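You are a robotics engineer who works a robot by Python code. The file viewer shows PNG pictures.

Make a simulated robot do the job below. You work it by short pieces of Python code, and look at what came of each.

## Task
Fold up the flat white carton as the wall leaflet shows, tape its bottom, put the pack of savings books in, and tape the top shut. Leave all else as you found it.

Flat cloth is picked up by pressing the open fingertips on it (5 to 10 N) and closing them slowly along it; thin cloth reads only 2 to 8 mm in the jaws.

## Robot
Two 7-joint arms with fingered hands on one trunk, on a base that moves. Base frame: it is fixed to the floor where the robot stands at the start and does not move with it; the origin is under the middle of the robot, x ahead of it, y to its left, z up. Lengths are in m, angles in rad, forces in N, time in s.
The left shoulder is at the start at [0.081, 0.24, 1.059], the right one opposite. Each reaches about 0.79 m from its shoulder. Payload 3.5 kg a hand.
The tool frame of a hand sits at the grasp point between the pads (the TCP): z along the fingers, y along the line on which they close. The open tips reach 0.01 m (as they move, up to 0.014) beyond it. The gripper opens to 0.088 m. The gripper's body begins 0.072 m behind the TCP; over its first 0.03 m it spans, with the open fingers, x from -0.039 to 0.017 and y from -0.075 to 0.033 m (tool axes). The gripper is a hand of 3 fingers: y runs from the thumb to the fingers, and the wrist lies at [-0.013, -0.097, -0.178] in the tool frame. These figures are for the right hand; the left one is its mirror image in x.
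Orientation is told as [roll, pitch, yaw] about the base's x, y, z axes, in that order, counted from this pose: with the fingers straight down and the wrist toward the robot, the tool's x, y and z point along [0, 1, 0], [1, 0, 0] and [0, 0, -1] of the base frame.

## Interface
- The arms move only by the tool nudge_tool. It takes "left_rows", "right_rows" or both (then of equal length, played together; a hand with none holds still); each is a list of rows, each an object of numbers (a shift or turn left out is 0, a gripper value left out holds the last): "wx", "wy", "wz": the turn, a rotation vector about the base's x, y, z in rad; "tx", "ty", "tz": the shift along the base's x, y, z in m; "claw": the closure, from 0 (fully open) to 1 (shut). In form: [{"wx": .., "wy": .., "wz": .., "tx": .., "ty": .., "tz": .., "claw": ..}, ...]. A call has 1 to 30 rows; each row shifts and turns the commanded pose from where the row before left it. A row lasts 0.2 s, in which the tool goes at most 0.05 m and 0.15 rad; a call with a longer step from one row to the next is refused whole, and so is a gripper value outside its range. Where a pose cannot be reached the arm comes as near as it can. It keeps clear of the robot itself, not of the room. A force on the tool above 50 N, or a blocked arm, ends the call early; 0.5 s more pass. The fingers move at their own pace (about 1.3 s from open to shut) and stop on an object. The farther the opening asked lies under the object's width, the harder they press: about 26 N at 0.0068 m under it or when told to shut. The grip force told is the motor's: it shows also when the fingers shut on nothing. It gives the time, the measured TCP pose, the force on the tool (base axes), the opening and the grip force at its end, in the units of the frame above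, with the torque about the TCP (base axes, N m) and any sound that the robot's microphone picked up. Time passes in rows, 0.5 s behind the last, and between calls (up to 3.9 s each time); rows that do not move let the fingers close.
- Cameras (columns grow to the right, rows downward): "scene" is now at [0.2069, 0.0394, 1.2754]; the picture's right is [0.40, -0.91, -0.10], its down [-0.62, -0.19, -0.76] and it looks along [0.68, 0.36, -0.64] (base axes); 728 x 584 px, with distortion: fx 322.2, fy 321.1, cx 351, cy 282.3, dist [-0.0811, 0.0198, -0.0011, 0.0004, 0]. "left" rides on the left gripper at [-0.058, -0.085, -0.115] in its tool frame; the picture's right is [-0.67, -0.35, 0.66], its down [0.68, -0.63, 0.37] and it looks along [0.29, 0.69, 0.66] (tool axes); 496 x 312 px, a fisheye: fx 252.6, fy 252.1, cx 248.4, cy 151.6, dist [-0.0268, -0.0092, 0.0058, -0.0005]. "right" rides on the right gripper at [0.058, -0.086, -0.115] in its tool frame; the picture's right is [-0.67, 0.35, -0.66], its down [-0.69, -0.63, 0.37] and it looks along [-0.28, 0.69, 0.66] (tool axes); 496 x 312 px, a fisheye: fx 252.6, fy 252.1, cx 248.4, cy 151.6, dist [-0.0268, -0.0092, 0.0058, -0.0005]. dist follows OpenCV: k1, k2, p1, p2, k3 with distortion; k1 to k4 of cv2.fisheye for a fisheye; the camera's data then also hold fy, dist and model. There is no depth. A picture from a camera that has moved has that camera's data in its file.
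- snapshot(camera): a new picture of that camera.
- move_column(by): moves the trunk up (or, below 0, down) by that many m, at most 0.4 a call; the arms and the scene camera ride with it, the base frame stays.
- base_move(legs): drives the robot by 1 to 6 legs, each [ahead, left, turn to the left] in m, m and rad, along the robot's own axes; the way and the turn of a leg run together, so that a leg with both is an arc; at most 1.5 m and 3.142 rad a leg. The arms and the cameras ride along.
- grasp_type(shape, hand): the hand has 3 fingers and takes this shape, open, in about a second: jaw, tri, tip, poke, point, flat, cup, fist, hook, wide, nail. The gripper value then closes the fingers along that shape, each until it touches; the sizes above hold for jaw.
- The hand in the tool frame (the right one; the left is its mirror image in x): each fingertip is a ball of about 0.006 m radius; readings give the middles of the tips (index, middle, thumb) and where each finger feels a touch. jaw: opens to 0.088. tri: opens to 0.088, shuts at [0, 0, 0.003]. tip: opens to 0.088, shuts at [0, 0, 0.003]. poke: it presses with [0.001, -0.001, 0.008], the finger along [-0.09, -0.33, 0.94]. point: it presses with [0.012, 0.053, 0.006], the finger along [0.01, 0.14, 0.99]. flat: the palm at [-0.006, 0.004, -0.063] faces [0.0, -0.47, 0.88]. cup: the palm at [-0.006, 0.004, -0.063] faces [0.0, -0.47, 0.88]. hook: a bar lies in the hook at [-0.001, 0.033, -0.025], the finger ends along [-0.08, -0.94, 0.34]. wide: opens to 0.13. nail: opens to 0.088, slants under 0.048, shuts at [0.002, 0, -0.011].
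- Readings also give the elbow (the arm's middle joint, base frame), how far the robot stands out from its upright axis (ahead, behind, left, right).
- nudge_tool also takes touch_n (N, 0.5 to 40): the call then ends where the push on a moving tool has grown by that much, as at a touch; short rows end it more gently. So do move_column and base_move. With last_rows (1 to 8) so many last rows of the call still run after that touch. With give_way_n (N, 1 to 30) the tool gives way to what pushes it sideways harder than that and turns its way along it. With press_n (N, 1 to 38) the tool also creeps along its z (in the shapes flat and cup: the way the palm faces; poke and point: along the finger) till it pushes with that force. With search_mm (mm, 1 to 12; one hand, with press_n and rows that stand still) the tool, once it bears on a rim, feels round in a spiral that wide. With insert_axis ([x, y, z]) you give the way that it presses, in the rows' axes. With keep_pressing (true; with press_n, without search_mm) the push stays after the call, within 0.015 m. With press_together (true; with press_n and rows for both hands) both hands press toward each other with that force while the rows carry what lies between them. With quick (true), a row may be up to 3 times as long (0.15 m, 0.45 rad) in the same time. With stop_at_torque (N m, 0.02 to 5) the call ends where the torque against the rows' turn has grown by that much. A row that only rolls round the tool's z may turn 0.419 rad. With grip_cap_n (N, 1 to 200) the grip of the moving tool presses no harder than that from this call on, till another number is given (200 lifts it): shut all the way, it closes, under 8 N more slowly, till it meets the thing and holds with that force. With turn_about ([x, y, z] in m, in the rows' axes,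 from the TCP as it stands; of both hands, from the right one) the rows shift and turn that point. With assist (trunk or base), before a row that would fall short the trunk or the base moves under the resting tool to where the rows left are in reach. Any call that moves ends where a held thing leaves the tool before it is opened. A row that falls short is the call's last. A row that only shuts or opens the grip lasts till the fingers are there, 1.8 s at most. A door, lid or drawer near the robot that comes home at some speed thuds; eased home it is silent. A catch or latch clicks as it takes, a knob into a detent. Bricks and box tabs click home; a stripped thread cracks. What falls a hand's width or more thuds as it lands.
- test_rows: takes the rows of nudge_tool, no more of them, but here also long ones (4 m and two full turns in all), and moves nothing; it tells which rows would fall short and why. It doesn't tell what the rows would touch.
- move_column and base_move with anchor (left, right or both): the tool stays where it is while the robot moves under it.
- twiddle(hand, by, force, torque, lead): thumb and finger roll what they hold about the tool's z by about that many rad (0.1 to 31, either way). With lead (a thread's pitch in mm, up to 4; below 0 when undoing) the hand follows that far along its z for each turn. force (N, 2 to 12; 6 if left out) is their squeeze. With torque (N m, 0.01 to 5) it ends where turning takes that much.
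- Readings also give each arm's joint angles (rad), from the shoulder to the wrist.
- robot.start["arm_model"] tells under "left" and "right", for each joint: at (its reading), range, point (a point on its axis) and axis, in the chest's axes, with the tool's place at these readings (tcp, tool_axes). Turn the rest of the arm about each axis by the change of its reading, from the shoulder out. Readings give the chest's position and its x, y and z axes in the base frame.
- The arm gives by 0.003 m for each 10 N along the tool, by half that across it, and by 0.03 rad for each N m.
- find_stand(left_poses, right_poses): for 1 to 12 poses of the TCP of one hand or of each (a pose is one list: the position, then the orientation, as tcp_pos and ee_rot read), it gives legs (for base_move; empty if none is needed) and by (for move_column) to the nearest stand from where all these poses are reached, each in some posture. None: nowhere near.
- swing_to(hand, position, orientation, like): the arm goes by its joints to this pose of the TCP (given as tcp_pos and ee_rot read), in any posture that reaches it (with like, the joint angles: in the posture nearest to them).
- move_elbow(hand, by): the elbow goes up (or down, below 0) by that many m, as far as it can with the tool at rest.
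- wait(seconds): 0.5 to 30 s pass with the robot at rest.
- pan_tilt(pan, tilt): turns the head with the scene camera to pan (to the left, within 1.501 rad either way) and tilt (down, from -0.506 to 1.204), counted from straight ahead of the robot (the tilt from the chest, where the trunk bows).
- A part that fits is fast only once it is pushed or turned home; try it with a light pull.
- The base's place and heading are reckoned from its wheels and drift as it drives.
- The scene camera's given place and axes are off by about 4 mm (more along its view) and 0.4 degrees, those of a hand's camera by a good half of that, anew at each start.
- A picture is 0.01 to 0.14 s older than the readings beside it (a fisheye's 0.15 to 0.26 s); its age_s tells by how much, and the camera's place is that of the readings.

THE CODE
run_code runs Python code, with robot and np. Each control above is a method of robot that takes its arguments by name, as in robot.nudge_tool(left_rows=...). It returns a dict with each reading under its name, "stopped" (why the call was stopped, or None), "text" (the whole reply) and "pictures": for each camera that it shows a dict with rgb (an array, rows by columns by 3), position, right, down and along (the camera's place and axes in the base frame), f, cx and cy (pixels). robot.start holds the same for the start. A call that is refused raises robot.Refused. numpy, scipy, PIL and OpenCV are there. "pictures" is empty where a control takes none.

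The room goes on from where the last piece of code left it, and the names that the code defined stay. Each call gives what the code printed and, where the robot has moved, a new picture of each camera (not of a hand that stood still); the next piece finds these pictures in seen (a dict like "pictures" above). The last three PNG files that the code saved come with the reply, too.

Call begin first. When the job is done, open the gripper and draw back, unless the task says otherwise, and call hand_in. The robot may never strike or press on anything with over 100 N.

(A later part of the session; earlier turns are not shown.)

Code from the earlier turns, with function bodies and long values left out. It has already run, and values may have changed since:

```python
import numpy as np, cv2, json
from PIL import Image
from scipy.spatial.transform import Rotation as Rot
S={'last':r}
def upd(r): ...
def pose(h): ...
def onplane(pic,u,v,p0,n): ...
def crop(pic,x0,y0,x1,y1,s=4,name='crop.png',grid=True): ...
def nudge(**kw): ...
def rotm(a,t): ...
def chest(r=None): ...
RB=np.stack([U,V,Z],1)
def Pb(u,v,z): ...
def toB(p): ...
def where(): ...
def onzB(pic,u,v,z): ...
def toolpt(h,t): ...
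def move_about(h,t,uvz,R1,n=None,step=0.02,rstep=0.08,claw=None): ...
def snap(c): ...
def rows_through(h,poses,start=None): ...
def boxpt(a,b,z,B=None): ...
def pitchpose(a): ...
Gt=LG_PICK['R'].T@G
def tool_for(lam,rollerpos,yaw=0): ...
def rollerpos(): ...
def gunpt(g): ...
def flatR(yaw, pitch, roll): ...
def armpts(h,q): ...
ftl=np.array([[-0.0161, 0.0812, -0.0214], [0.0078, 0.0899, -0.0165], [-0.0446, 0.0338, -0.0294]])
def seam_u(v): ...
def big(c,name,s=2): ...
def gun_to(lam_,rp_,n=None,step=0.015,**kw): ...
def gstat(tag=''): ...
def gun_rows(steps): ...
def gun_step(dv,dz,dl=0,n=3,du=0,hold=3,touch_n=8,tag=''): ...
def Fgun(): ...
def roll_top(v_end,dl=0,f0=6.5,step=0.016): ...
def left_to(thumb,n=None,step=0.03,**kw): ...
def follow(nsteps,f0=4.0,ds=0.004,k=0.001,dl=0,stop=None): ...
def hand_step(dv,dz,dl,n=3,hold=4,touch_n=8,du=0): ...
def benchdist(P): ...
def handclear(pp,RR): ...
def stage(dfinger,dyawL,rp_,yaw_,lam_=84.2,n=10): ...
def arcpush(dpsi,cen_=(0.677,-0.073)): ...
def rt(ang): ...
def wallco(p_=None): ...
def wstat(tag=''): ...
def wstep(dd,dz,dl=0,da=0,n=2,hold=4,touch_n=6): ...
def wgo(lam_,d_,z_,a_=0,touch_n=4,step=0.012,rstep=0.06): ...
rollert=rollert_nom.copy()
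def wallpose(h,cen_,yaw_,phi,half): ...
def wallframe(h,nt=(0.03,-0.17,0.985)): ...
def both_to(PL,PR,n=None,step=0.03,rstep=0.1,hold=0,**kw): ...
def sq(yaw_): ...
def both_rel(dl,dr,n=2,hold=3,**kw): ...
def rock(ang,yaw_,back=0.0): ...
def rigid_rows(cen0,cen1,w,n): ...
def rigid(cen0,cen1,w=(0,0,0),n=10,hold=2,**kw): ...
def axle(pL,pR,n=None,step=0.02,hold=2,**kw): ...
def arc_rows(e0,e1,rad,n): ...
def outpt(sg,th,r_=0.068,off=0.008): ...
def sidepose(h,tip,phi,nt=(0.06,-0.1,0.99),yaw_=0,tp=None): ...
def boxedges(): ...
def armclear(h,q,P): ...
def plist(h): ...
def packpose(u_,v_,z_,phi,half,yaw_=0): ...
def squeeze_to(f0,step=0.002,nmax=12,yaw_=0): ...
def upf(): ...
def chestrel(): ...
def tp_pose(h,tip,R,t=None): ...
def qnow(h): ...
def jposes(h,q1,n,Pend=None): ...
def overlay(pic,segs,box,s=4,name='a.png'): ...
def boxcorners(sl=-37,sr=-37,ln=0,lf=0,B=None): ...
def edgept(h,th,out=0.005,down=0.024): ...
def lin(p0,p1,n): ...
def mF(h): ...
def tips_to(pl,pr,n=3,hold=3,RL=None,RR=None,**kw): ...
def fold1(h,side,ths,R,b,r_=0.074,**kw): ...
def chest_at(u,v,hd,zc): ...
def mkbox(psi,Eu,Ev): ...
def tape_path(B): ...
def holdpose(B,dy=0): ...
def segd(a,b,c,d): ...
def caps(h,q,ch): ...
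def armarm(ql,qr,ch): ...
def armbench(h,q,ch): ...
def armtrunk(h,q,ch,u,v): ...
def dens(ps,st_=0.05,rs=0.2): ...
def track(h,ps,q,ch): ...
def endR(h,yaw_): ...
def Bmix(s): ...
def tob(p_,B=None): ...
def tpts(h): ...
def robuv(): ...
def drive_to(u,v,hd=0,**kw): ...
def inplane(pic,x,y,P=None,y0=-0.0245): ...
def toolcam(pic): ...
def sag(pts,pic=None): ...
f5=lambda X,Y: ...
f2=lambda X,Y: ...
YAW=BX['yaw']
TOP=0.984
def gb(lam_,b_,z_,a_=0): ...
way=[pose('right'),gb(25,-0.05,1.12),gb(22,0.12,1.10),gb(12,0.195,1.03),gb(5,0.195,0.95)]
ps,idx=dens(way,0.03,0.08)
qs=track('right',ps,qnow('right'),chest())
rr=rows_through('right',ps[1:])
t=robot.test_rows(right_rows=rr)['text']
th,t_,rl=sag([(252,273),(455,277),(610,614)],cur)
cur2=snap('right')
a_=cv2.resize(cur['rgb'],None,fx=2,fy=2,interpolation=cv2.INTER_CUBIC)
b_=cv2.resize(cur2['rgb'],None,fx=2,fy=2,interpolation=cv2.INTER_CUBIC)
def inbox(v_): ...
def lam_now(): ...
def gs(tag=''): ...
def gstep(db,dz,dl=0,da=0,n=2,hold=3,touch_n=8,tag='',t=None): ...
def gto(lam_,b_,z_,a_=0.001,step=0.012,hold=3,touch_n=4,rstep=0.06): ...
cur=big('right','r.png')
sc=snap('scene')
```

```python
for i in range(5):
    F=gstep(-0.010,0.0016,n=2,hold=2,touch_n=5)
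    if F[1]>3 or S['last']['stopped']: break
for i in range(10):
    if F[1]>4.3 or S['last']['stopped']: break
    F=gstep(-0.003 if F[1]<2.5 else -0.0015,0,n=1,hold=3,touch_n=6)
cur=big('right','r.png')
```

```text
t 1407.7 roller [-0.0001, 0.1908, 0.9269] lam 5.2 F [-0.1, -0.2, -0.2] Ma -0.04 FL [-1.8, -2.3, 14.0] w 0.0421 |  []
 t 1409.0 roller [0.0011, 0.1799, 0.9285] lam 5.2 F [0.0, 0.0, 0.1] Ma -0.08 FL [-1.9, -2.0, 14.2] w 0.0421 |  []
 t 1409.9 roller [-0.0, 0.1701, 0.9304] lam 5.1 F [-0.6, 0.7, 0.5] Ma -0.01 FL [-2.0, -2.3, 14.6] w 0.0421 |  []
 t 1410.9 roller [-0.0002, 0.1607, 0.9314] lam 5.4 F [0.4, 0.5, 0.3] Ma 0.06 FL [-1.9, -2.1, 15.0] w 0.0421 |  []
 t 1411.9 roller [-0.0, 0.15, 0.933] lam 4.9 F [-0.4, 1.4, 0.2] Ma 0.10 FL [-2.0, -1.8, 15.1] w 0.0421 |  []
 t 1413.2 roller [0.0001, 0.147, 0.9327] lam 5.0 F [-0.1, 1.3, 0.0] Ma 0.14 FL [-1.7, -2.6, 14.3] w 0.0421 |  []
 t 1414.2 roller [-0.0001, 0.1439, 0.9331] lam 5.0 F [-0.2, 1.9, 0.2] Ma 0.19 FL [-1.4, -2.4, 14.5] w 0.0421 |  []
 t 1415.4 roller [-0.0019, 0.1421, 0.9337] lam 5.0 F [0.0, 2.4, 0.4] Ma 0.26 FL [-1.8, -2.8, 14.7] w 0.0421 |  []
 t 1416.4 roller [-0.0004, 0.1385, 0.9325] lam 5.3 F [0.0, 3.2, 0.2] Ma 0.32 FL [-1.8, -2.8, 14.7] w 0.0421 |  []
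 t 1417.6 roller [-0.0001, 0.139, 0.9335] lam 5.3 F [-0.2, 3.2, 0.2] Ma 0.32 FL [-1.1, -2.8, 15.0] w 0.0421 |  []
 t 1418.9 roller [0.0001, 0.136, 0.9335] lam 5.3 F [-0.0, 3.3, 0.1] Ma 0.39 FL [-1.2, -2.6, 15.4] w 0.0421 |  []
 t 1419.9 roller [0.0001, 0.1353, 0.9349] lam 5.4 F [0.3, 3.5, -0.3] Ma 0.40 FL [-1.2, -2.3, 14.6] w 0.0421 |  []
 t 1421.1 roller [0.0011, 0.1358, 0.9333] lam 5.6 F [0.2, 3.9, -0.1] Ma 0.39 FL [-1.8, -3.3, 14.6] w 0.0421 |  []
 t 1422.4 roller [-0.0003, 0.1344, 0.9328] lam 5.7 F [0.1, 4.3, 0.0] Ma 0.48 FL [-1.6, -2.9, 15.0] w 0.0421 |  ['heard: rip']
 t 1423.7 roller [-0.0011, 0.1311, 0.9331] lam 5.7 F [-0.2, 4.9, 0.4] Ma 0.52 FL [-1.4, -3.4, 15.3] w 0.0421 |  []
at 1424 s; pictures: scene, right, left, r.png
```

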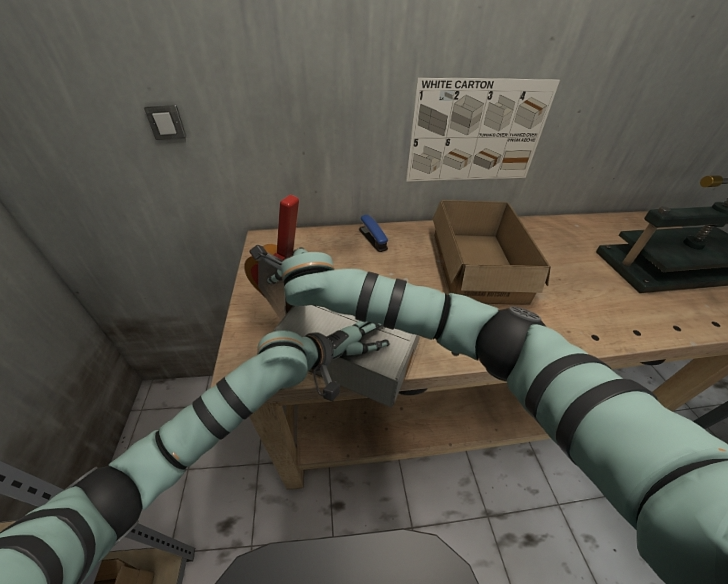

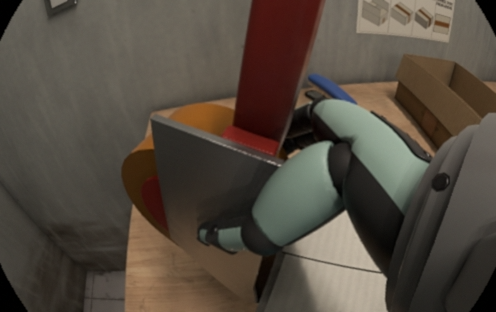

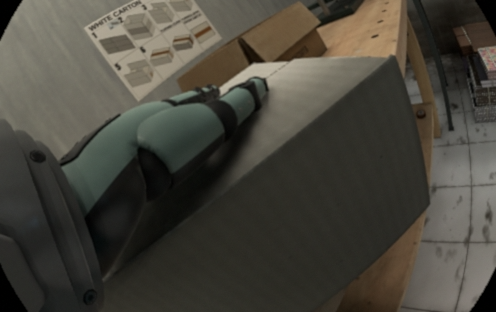

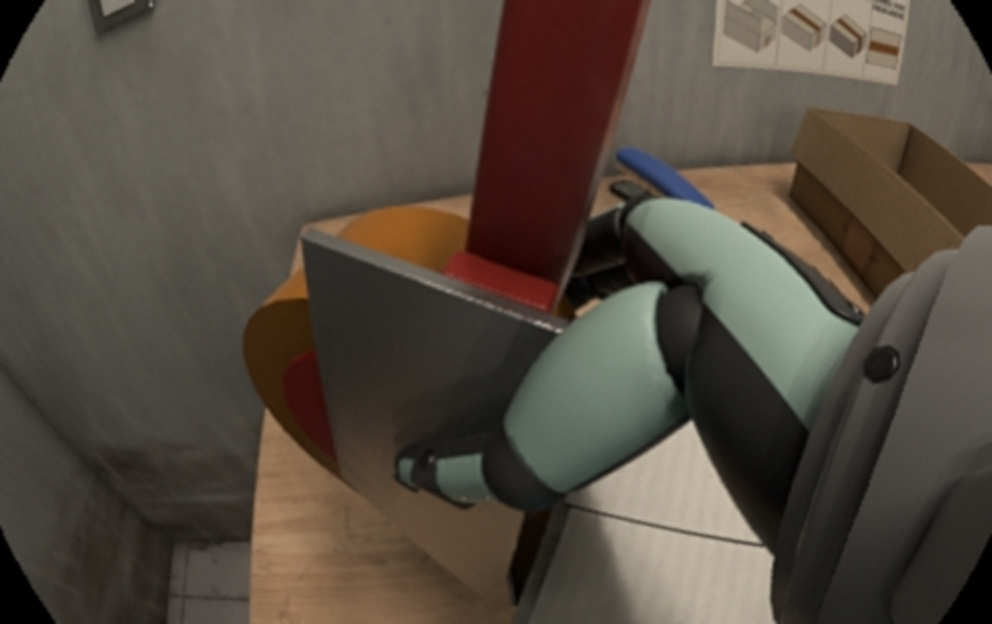

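```python
for i in range(6):
    F=gstep(np.clip((F[1]-5.0)*0.0015,-0.0015,0.0015),0.0075,dl=1.3 if i>0 else 0,n=2,hold=3,touch_n=6)
    if S['last']['stopped']: break
cur=big('right','r.png')
```

```text
t 1424.9 roller [-0.0015, 0.131, 0.9396] lam 5.7 F [0.1, 5.0, -0.4] Ma 0.59 FL [-1.6, -3.1, 15.0] w 0.0421 |  []
 t 1426.3 roller [0.0, 0.1327, 0.9469] lam 7.2 F [-0.2, 4.5, 0.0] Ma 0.53 FL [-0.8, -2.6, 15.3] w 0.0421 |  ['heard: rip']
 t 1427.6 roller [0.0009, 0.1307, 0.955] lam 8.5 F [0.0, 4.6, -0.4] Ma 0.54 FL [-0.9, -2.7, 14.7] w 0.0421 |  []
 t 1429.0 roller [-0.0005, 0.1305, 0.9633] lam 9.6 F [-0.0, 5.1, -0.7] Ma 0.60 FL [-1.4, -3.1, 14.6] w 0.0421 |  ['heard: rip']
 t 1430.5 roller [0.0015, 0.1311, 0.9713] lam 10.9 F [-0.1, 4.3, -0.1] Ma 0.48 FL [-1.3, -2.5, 14.6] w 0.0426 |  []
 t 1432.0 roller [-0.0006, 0.1289, 0.9783] lam 12.0 F [-0.2, 3.1, 0.4] Ma 0.34 FL [-2.1, -2.0, 14.6] w 0.0426 |  []
at 1432 s; pictures: scene, right, left, r.png
```

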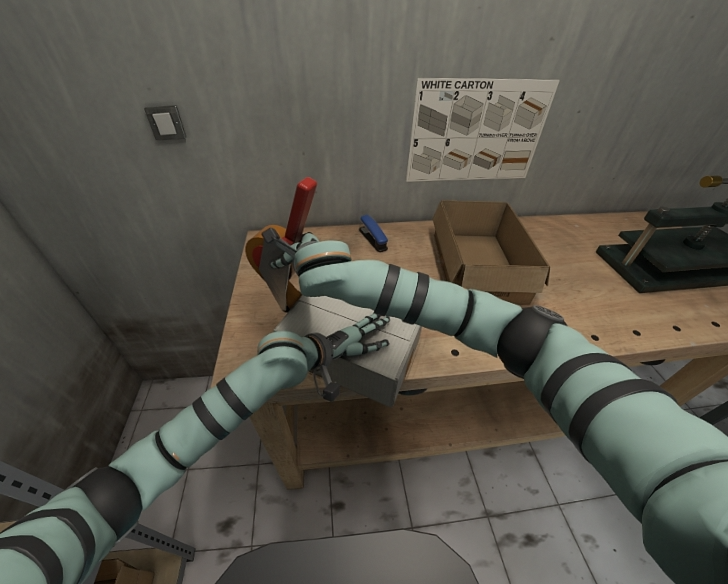

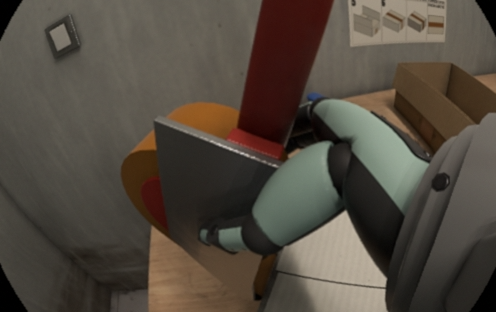

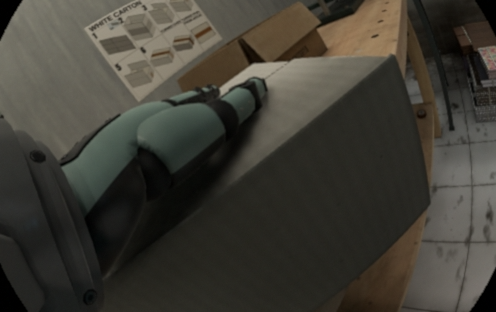

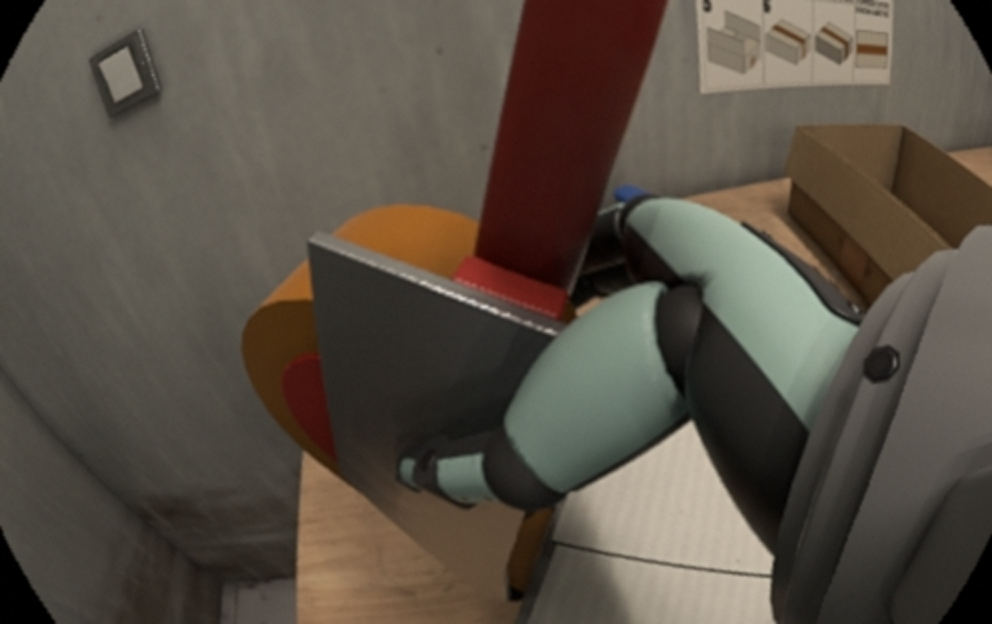

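```python
for i in range(4):
    if F[1]>4.5: break
    F=gstep(-0.002,0,n=1,hold=3,touch_n=6)
cur=snap('right'); 
F=gstep(-0.0015,0.003,dl=1,n=2)
F=gstep(-0.002,0.003,dl=1.5,n=2)
F=gstep(-0.002,0.003,dl=2,n=2)
cur=big('right','r.png')
```

```text
t 1433.3 roller [0.0014, 0.1272, 0.9775] lam 12.1 F [-0.3, 4.0, 0.8] Ma 0.44 FL [-1.4, -2.0, 14.3] w 0.0426 |  []
 t 1434.3 roller [0.0009, 0.1249, 0.9781] lam 12.3 F [0.3, 4.5, 0.9] Ma 0.48 FL [-1.5, -2.5, 14.8] w 0.0426 |  []
 t 1435.6 roller [0.0005, 0.1243, 0.9771] lam 12.3 F [-0.1, 4.8, 0.4] Ma 0.51 FL [-1.5, -2.4, 14.4] w 0.0426 |  []
 t 1437.1 roller [0.0017, 0.1238, 0.9811] lam 13.3 F [-0.2, 4.1, 1.9] Ma 0.47 FL [-1.7, -2.4, 14.0] w 0.0426 |  ['heard: rip']
 t 1438.6 roller [0.0013, 0.1202, 0.9854] lam 14.7 F [-0.3, 2.7, 4.5] Ma 0.36 FL [-2.5, -2.2, 13.4] w 0.0426 |  []
 t 1440.1 roller [0.0003, 0.118, 0.9865] lam 16.8 F [0.0, 3.2, 2.5] Ma 0.42 FL [-2.3, -2.0, 13.6] w 0.0426 |  []
at 1440 s; pictures: scene, right, r.png
```

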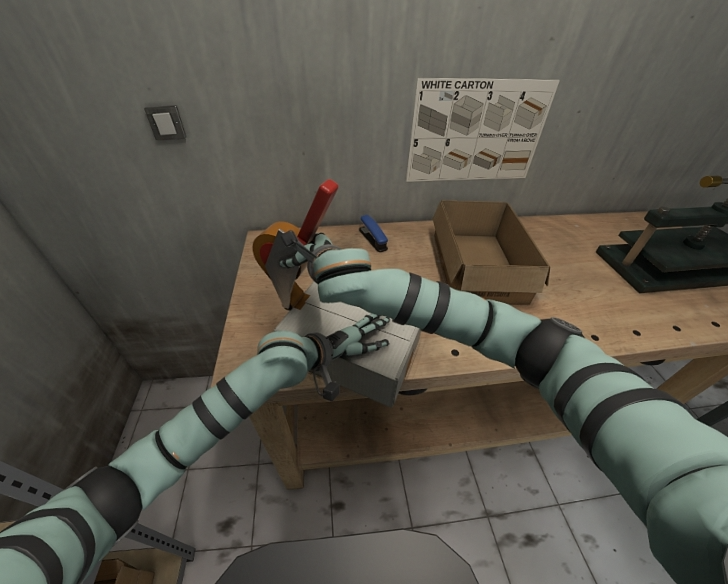

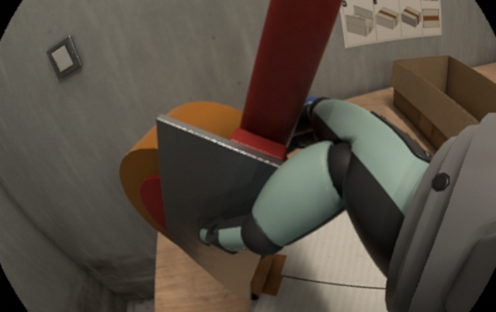

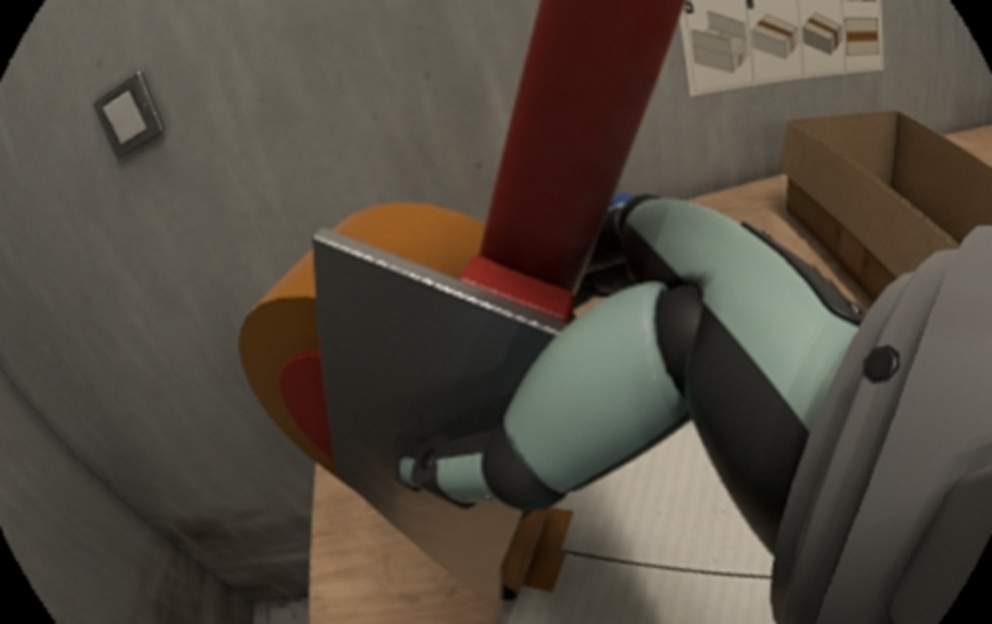

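```python
for i in range(6):
    n_=np.hypot(F[1],F[2]); nb,nz=max(F[1],0)/n_,max(F[2],0.1)/n_
    pen=np.clip((n_-6)*0.0003,-0.0012,0.0012)
    # advance along the tangent, correct along the normal
    db=-0.003*max(nz,0.5)+pen*nb; dz=0.003*nb*0.6+pen*nz
    F=gstep(db,dz,dl=2.5,n=2,hold=3)
    if S['last']['stopped']: break
cur=big('right','r.png')
```

```text
t 1441.5 roller [0.0022, 0.115, 0.9882] lam 18.9 F [0.2, 2.8, 4.7] Ma 0.39 FL [-2.3, -2.0, 13.4] w 0.0426 |  []
 t 1442.7 roller [0.0005, 0.1111, 0.9908] lam 21.4 F [0.0, 0.5, 6.5] Ma 0.23 FL [-2.3, -1.6, 13.4] w 0.0426 |  []
 t 1444.2 roller [0.0018, 0.1074, 0.991] lam 23.8 F [-0.3, 0.4, 5.7] Ma 0.16 FL [-2.4, -1.4, 13.5] w 0.0426 |  []
 t 1445.7 roller [0.0011, 0.1041, 0.9913] lam 25.9 F [0.1, -0.3, 4.8] Ma 0.13 FL [-3.0, -0.7, 12.9] w 0.0426 |  []
 t 1446.9 roller [0.0018, 0.1017, 0.9903] lam 28.8 F [0.2, 0.4, 5.0] Ma 0.12 FL [-2.6, -0.3, 13.5] w 0.0426 |  []
 t 1448.4 roller [0.0016, 0.0977, 0.9888] lam 31.2 F [0.0, -0.0, 4.4] Ma 0.14 FL [-3.5, -1.3, 13.2] w 0.0427 |  []
at 1448 s; pictures: scene, right, r.png
```

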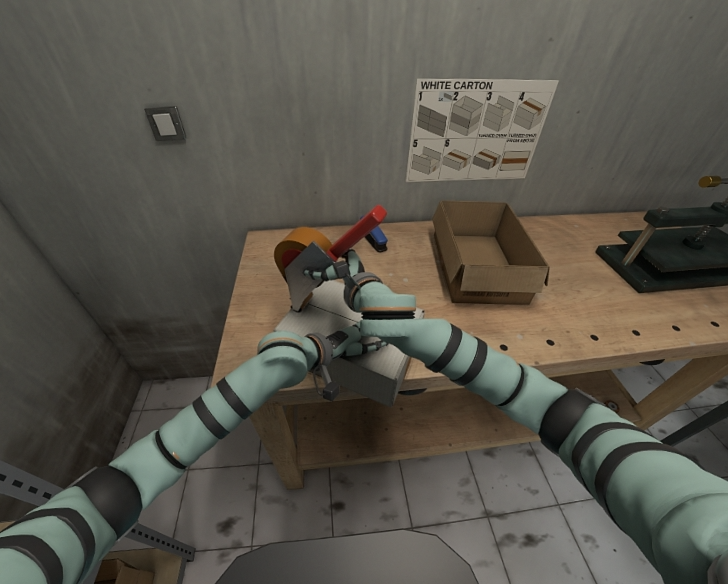

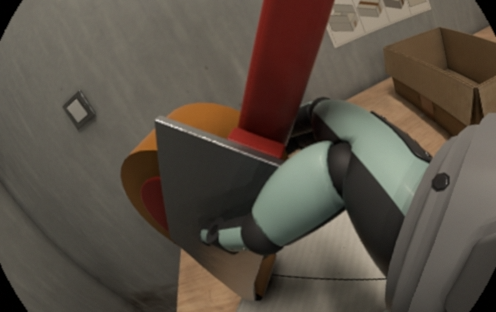

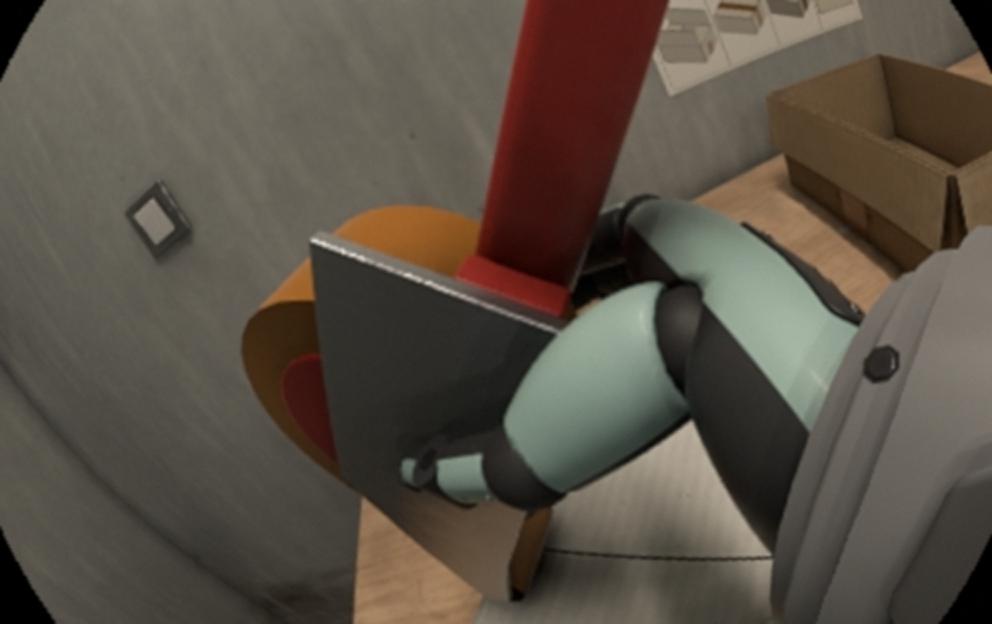

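```python
def roll(b_end,dl=0,f0=6.2,step=0.012):
    b0=tob(rollerpos())[1]; k=int(np.ceil((b0-b_end)/step)); F=inbox(Fgun())
    for i in range(k):
        dz=np.clip((F[2]-f0)*0.0004,-0.001,0.001); da=np.clip(0.001-tob(rollerpos())[0],-0.001,0.001)*0.6
        F=gstep((b_end-b0)/k,dz,dl/k,da,n=3,hold=2)
        if S['last']['stopped']: break
    return F
F=gstep(0,-0.0007,n=1)
F=roll(0.03); print('armarm',armarm(qnow('left'),qnow('right'),chest())); where()
cur=big('right','r.png'); sc=snap('scene'); crop(sc,230,190,450,410,s=4,name='a.png',grid=False)
```

```text
t 1449.4 roller [0.0016, 0.0979, 0.9888] lam 31.2 F [0.2, -0.0, 4.5] Ma 0.14 FL [-3.5, -0.9, 13.2] w 0.0427 |  []
 t 1450.9 roller [0.0002, 0.087, 0.9873] lam 31.4 F [-0.1, -0.0, 5.7] Ma 0.26 FL [-3.5, -0.9, 13.0] w 0.0428 |  ['heard: rip']
 t 1452.4 roller [0.0008, 0.0757, 0.9882] lam 31.4 F [-0.2, 0.5, 5.5] Ma 0.30 FL [-3.0, -0.8, 13.4] w 0.0428 |  []
 t 1453.9 roller [0.0011, 0.0648, 0.9869] lam 31.6 F [-0.3, 0.6, 6.1] Ma 0.30 FL [-3.0, -0.9, 13.1] w 0.0428 |  ['heard: rip']
 t 1455.3 roller [-0.0002, 0.0539, 0.9871] lam 31.6 F [0.1, 0.4, 6.6] Ma 0.39 FL [-3.4, -0.7, 12.8] w 0.0429 |  []
 t 1456.5 roller [0.0008, 0.0409, 0.9874] lam 31.6 F [-0.2, 0.6, 6.1] Ma 0.33 FL [-3.2, -1.2, 12.7] w 0.0429 |  ['heard: rip']
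 t 1458.0 roller [0.0023, 0.0313, 0.9871] lam 31.4 F [-0.2, 0.2, 5.5] Ma 0.27 FL [-2.5, -0.9, 13.8] w 0.0429 |  []
armarm 0.07116481691092388
robot uv [0.132 0.046] hd -0.019 trunk [-0.345, 0.11]
  left [0.5998, -0.0383, 0.9402] rpy [-0.275, -0.38, -0.708] F [-3.4, 1.2, 14.0] w 0.0601 g 0.1 q [0.59, 0.3, -0.77, 1.6, 0.83, -0.81, 0.48] elb [0.34, 0.33, 1.03]
  right [0.6552, -0.0141, 1.1136] rpy [1.289, -0.004, -0.554] F [0.7, -0.4, 2.6] w 0.0429 g 26.1 q [0.58, 0.61, -0.69, 2.05, 0.23, -1.07, 2.57] elb [0.33, -0.34, 1.06]
at 1458 s; pictures: scene, right, r.png, a.png
```

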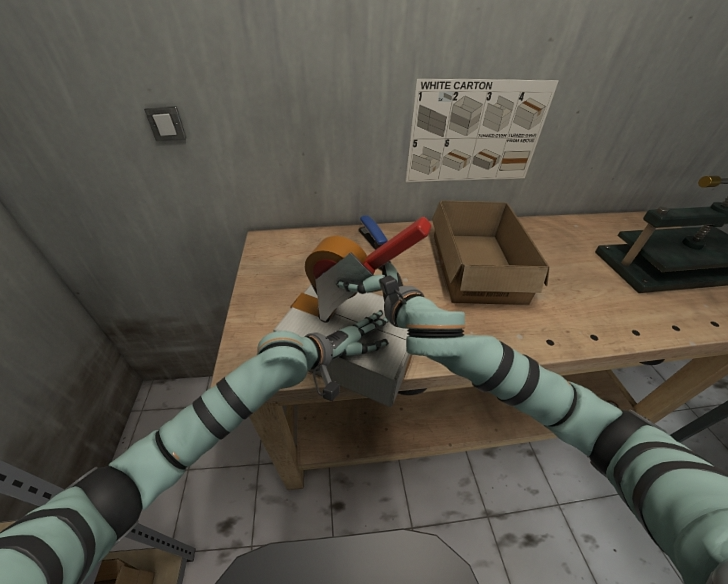

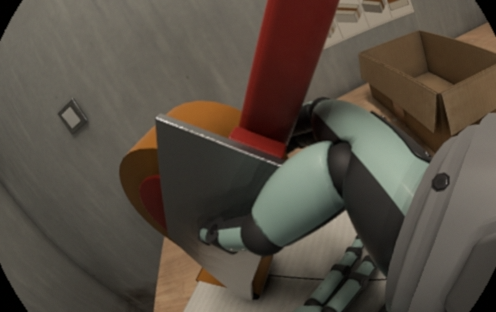

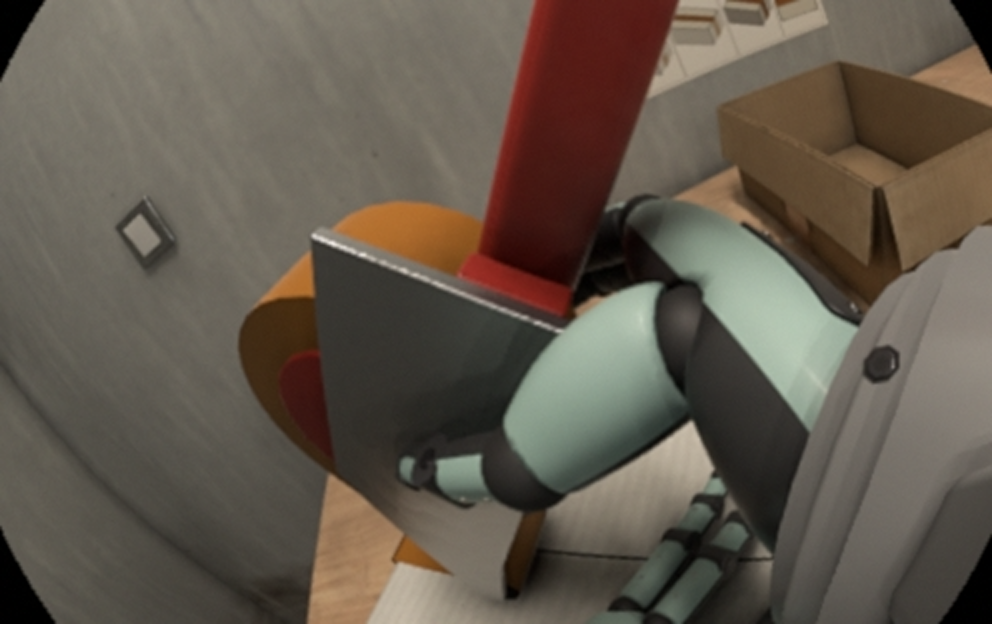

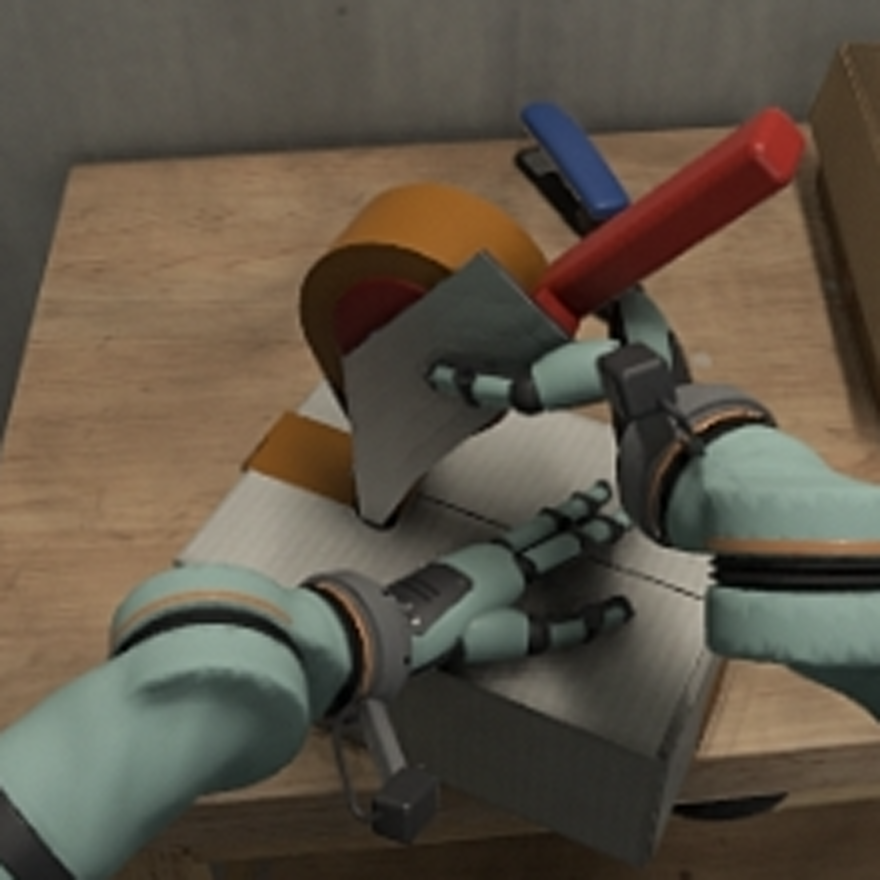

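```python
F=roll(0.018)
th0=toolpt('left',ftl[2])
r=left_to(th0+[0,0,0.006],n=3,hold=2); gs('left eased')
r=left_to(boxpt(-0.04,-0.088,1.005),n=2,hold=0)
r=left_to(boxpt(-0.16,-0.03,1.015),n=6,hold=0)
r=left_to(boxpt(-0.17,0.10,1.03),n=6,hold=2); gs('left away'); where()
way=[pose('right'),gb(34,-0.05,0.987),gb(40,-0.135,0.987),gb(60,-0.155,1.0),gb(80,-0.16,1.0),gb(100,-0.155,0.995),gb(117,-0.15,0.985),gb(112,-0.145,0.93)]
ps,idx=dens(way,0.05,0.1); print(len(ps))
qs=track('right',ps,qnow('right'),chest()); print(len(qs),[np.round(qs[i],2).tolist() for i in idx if i<len(qs)])
print(robot.test_rows(right_rows=rows_through('right',ps[1:31]))['text'])
sc=snap('scene'); crop(sc,230,190,450,410,s=4,name='a.png',grid=False)
```

```text
t 1459.2 roller [-0.0001, 0.0242, 0.9867] lam 31.5 F [0.1, -0.2, 5.4] Ma 0.30 FL [-2.8, -0.8, 12.6] w 0.0429 |  ['heard: rip']
 t 1461.0 roller [0.001, 0.0183, 0.9871] lam 31.4 F [0.1, 0.2, 5.2] Ma 0.22 FL [-3.4, -1.0, 13.0] w 0.0429 |  []
left eased t 1462.4 roller [0.0009, 0.0182, 0.9866] lam 31.5 F [0.3, -0.9, 7.6] Ma 0.22 FL [-1.9, -1.1, 7.6] w 0.0422 |  []
left away t 1468.0 roller [0.0009, 0.0193, 0.9873] lam 31.6 F [-0.3, -0.5, 7.9] Ma 0.24 FL [0.2, 0.3, 0.0] w 0.0424 |  []
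robot uv [0.132 0.046] hd -0.019 trunk [-0.345, 0.11]
  left [0.5787, 0.1963, 0.9804] rpy [-0.272, -0.371, -0.699] F [0.4, 0.6, 0.0] w 0.0599 g 0.1 q [0.39, 1.01, -0.61, 1.93, 1.52, -0.64, 0.07] elb [0.28, 0.52, 1.12]
  right [0.6478, -0.0241, 1.1137] rpy [1.292, -0.002, -0.551] F [-1.0, -0.3, 4.0] w 0.0424 g 25.9 q [0.55, 0.64, -0.67, 2.09, 0.24, -1.06, 2.56] elb [0.32, -0.35, 1.06]
21
21 [[0.42, 0.43, -0.48, 2.06, 0.31, -1.05, 2.23], [0.21, 0.53, -0.34, 2.23, 0.4, -0.94, 2.12], [-0.1, 0.71, -0.13, 2.31, 0.51, -0.57, 1.99], [-0.29, 0.72, -0.11, 2.15, 0.52, 0.12, 1.76], [-0.26, 0.7, -0.28, 1.85, 0.41, 0.77, 1.69], [-0.11, 0.54, -0.43, 1.47, 0.23, 1.33, 1.69], [0.09, 0.32, -0.48, 1.0, 0.05, 1.84, 1.7], [0.2, 0.26, -0.49, 0.65, -0.09, 2.05, 1.66]]
every row is in reach
right fingertips at the last pose, as now bent (base frame): [[0.562, -0.2, 0.922], [0.569, -0.189, 0.916], [0.51, -0.171, 0.919]]
at 1468 s; pictures: scene, right, left, a.png
```

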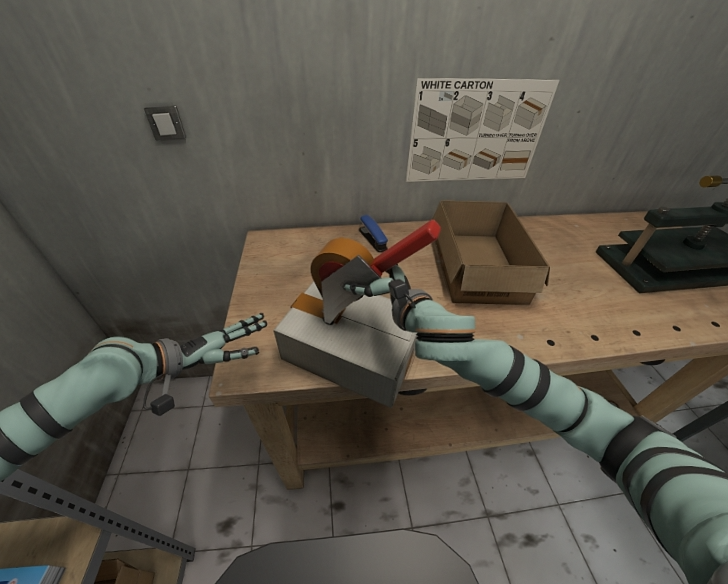

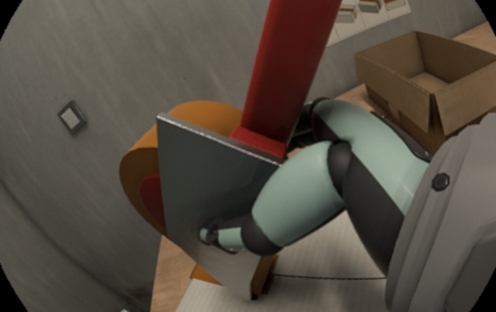

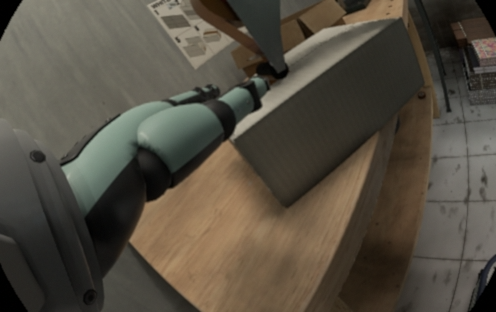

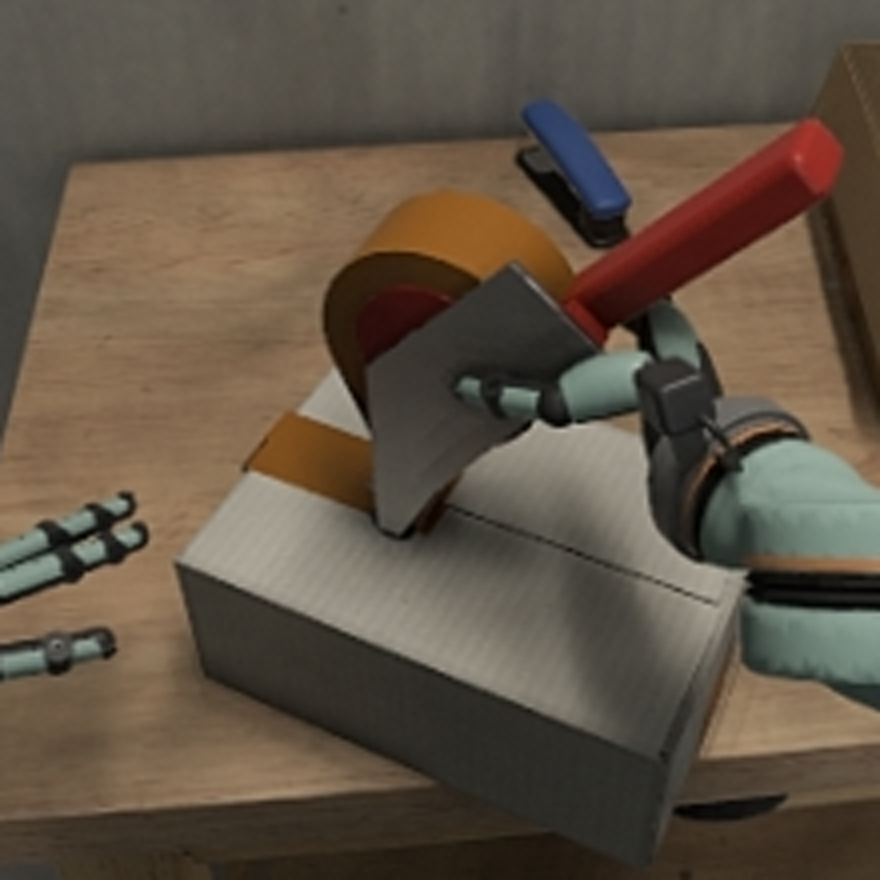

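```python
r=upd(robot.move_elbow(hand='left',by=-0.1)); print(np.round(toB(r['left_elbow']),3)); gs()
F=roll(-0.10,dl=1,f0=6.5); where()
cur=big('right','r.png'); sc=snap('scene'); crop(sc,250,200,490,440,s=4,name='a.png',grid=False)
```

```text
[0.24  0.429 1.024]
 t 1469.2 roller [0.0011, 0.019, 0.987] lam 31.6 F [-0.7, -1.2, 7.8] Ma 0.30 FL [0.8, -0.4, 0.7] w 0.0424 |  []
 t 1470.4 roller [0.0015, 0.0063, 0.987] lam 31.6 F [0.0, 0.4, 6.3] Ma 0.31 FL [0.1, -0.4, 0.1] w 0.0424 |  []
 t 1471.6 roller [0.0018, -0.0053, 0.9864] lam 31.6 F [-0.4, 0.4, 5.6] Ma 0.31 FL [-0.4, -0.1, -0.4] w 0.0427 |  ['heard: rip']
 t 1472.9 roller [0.0014, -0.0162, 0.9872] lam 31.7 F [0.5, 0.4, 6.7] Ma 0.34 FL [-0.0, 0.1, 0.0] w 0.0427 |  []
 t 1474.0 roller [0.0025, -0.0292, 0.9862] lam 31.9 F [0.0, 0.2, 6.2] Ma 0.34 FL [0.1, 0.3, -0.1] w 0.0427 |  ['heard: rip']
 t 1476.1 roller [-0.0013, -0.0418, 0.9875] lam 31.9 F [0.0, 0.0, 5.4] Ma 0.25 FL [0.1, -0.1, -0.1] w 0.0427 |  ['heard: rip']
 t 1477.2 roller [-0.001, -0.0528, 0.987] lam 31.9 F [-0.0, 0.5, 6.0] Ma 0.27 FL [-0.3, 0.0, -0.6] w 0.0427 |  []
 t 1478.4 roller [0.0, -0.0646, 0.9861] lam 32.4 F [0.3, 0.6, 6.0] Ma 0.31 FL [-0.0, -0.1, 0.4] w 0.0427 |  ['heard: rip']
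 t 1479.6 roller [0.0011, -0.0775, 0.9861] lam 32.4 F [-0.1, 0.8, 6.7] Ma 0.34 FL [0.1, -0.2, -0.3] w 0.0427 |  []
 t 1480.8 roller [0.0004, -0.0897, 0.9866] lam 32.3 F [-0.0, 0.6, 5.9] Ma 0.32 FL [-0.0, -0.2, 0.2] w 0.0427 |  ['heard: rip']
 t 1482.0 roller [0.0013, -0.1, 0.9857] lam 32.4 F [0.1, 0.7, 6.9] Ma 0.40 FL [-0.2, 0.2, -0.5] w 0.0427 |  []
robot uv [0.132 0.046] hd -0.019 trunk [-0.345, 0.11]
  left [0.579, 0.1962, 0.9801] rpy [-0.274, -0.371, -0.699] F [0.4, 0.6, -0.4] w 0.0599 g 0.0 q [0.21, 0.56, -0.14, 1.92, 1.52, -1.22, 0.02] elb [0.24, 0.43, 1.02]
  right [0.5844, -0.1273, 1.1116] rpy [1.306, 0.001, -0.551] F [-0.1, 0.6, 3.3] w 0.0427 g 26.0 q [0.22, 0.96, -0.46, 2.33, 0.26, -0.84, 2.55] elb [0.22, -0.44, 1.09]
at 1482 s; pictures: scene, right, r.png, a.png
```

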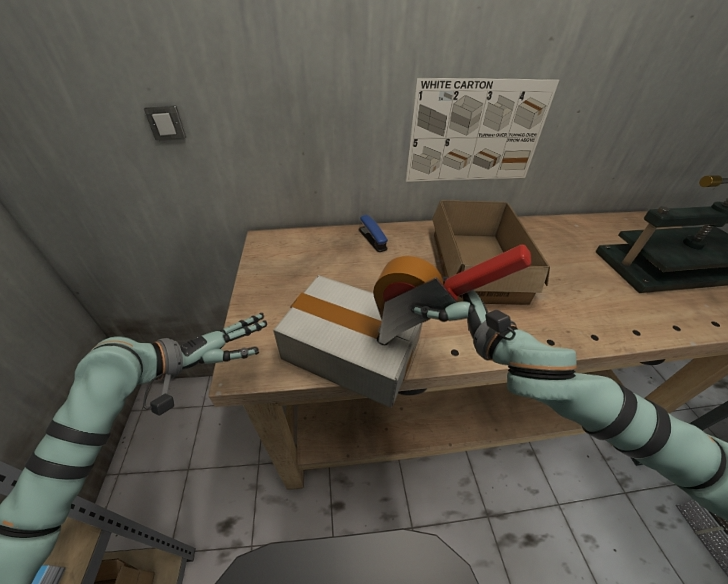

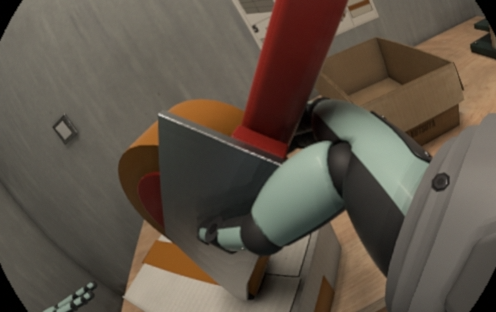

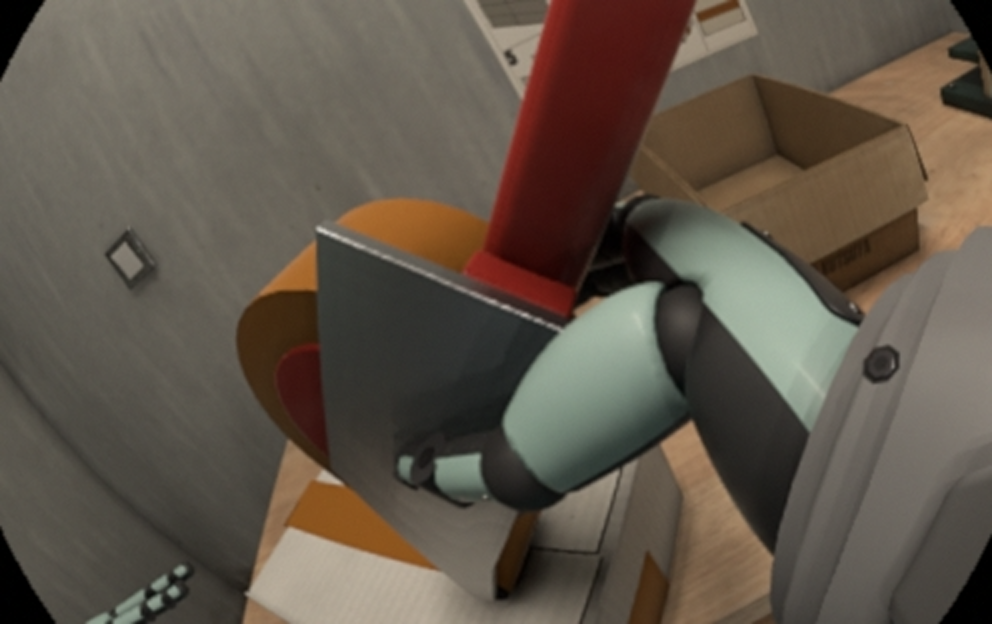

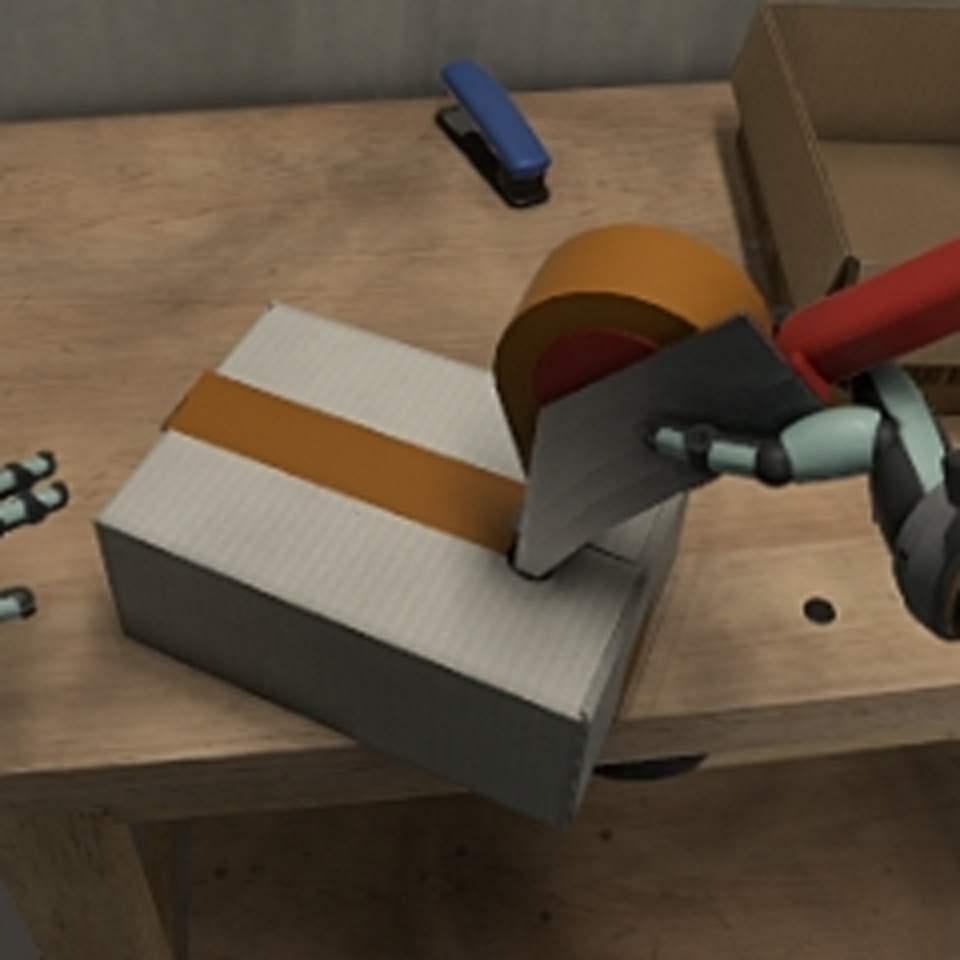

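```python
F=roll(-0.139,dl=0,f0=6.3,step=0.008)
cur=big('right','r.png')
r=left_to(boxpt(-0.04,0.035,1.03),step=0.03,hold=0)
r=left_to(boxpt(-0.035,0.035,0.994),n=5,hold=2,touch_n=5); print(np.round(mF('left'),1))
for z_ in (0.991,0.989,0.9875,0.986):
    if mF('left')[2]>7: break
    r=left_to(boxpt(-0.035,0.035,z_),n=1,hold=3); print(z_,np.round(mF('left'),1),[tob(p_).tolist() for p_ in tpts('left')])
gs(); where()
sc=snap('scene'); crop(sc,250,200,490,440,s=4,name='a.png',grid=False)
```

```text
t 1483.2 roller [0.0017, -0.107, 0.9866] lam 32.4 F [0.3, 0.5, 6.1] Ma 0.33 FL [0.0, -0.8, -0.2] w 0.0427 |  ['heard: rip']
 t 1484.5 roller [0.0003, -0.1167, 0.9868] lam 32.5 F [-0.2, 1.1, 6.6] Ma 0.35 FL [-0.0, 0.0, -0.0] w 0.0427 |  []
 t 1485.7 roller [0.001, -0.1252, 0.9848] lam 32.5 F [-0.0, 0.4, 6.3] Ma 0.36 FL [-0.1, -0.4, 0.5] w 0.0427 |  []
 t 1486.9 roller [0.0008, -0.1319, 0.9862] lam 32.5 F [-0.1, 0.5, 6.6] Ma 0.38 FL [0.2, 0.1, -0.1] w 0.0427 |  ['heard: rip']
 t 1488.1 roller [0.0026, -0.1394, 0.9865] lam 32.4 F [-0.1, 0.2, 5.8] Ma 0.32 FL [0.1, 0.1, 0.2] w 0.0427 |  []
[ 0.2 -0.1 -0.1]
0.991 [ 0.1 -0.2  0.1] []
0.989 [0.2 0.2 1.4] [[-0.0341, 0.0364, 0.9823]]
0.9875 [0.8 0.3 2. ] [[-0.0343, 0.0332, 0.9827]]
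0.986 [0.8 1.6 5.1] [[0.0339, 0.0738, 0.9837], [-0.0341, 0.029, 0.9835]]
 t 1496.0 roller [0.0013, -0.1412, 0.9872] lam 32.4 F [-0.0, 0.0, 6.6] Ma 0.35 FL [-0.1, 1.8, 5.1] w 0.0427 |  []
robot uv [0.132 0.046] hd -0.019 trunk [-0.345, 0.11]
  left [0.6592, 0.0701, 0.9388] rpy [-0.278, -0.37, -0.697] F [1.5, 1.6, 6.4] w 0.058 g 0.0 q [0.49, 0.25, -0.32, 1.48, 1.23, -1.05, -0.04] elb [0.32, 0.33, 1.02]
  right [0.5622, -0.162, 1.1131] rpy [1.306, -0.002, -0.553] F [0.2, -0.2, 2.3] w 0.0427 g 25.9 q [0.07, 1.07, -0.35, 2.37, 0.26, -0.72, 2.55] elb [0.18, -0.46, 1.12]
at 1496 s; pictures: scene, right, left, r.png, a.png
```

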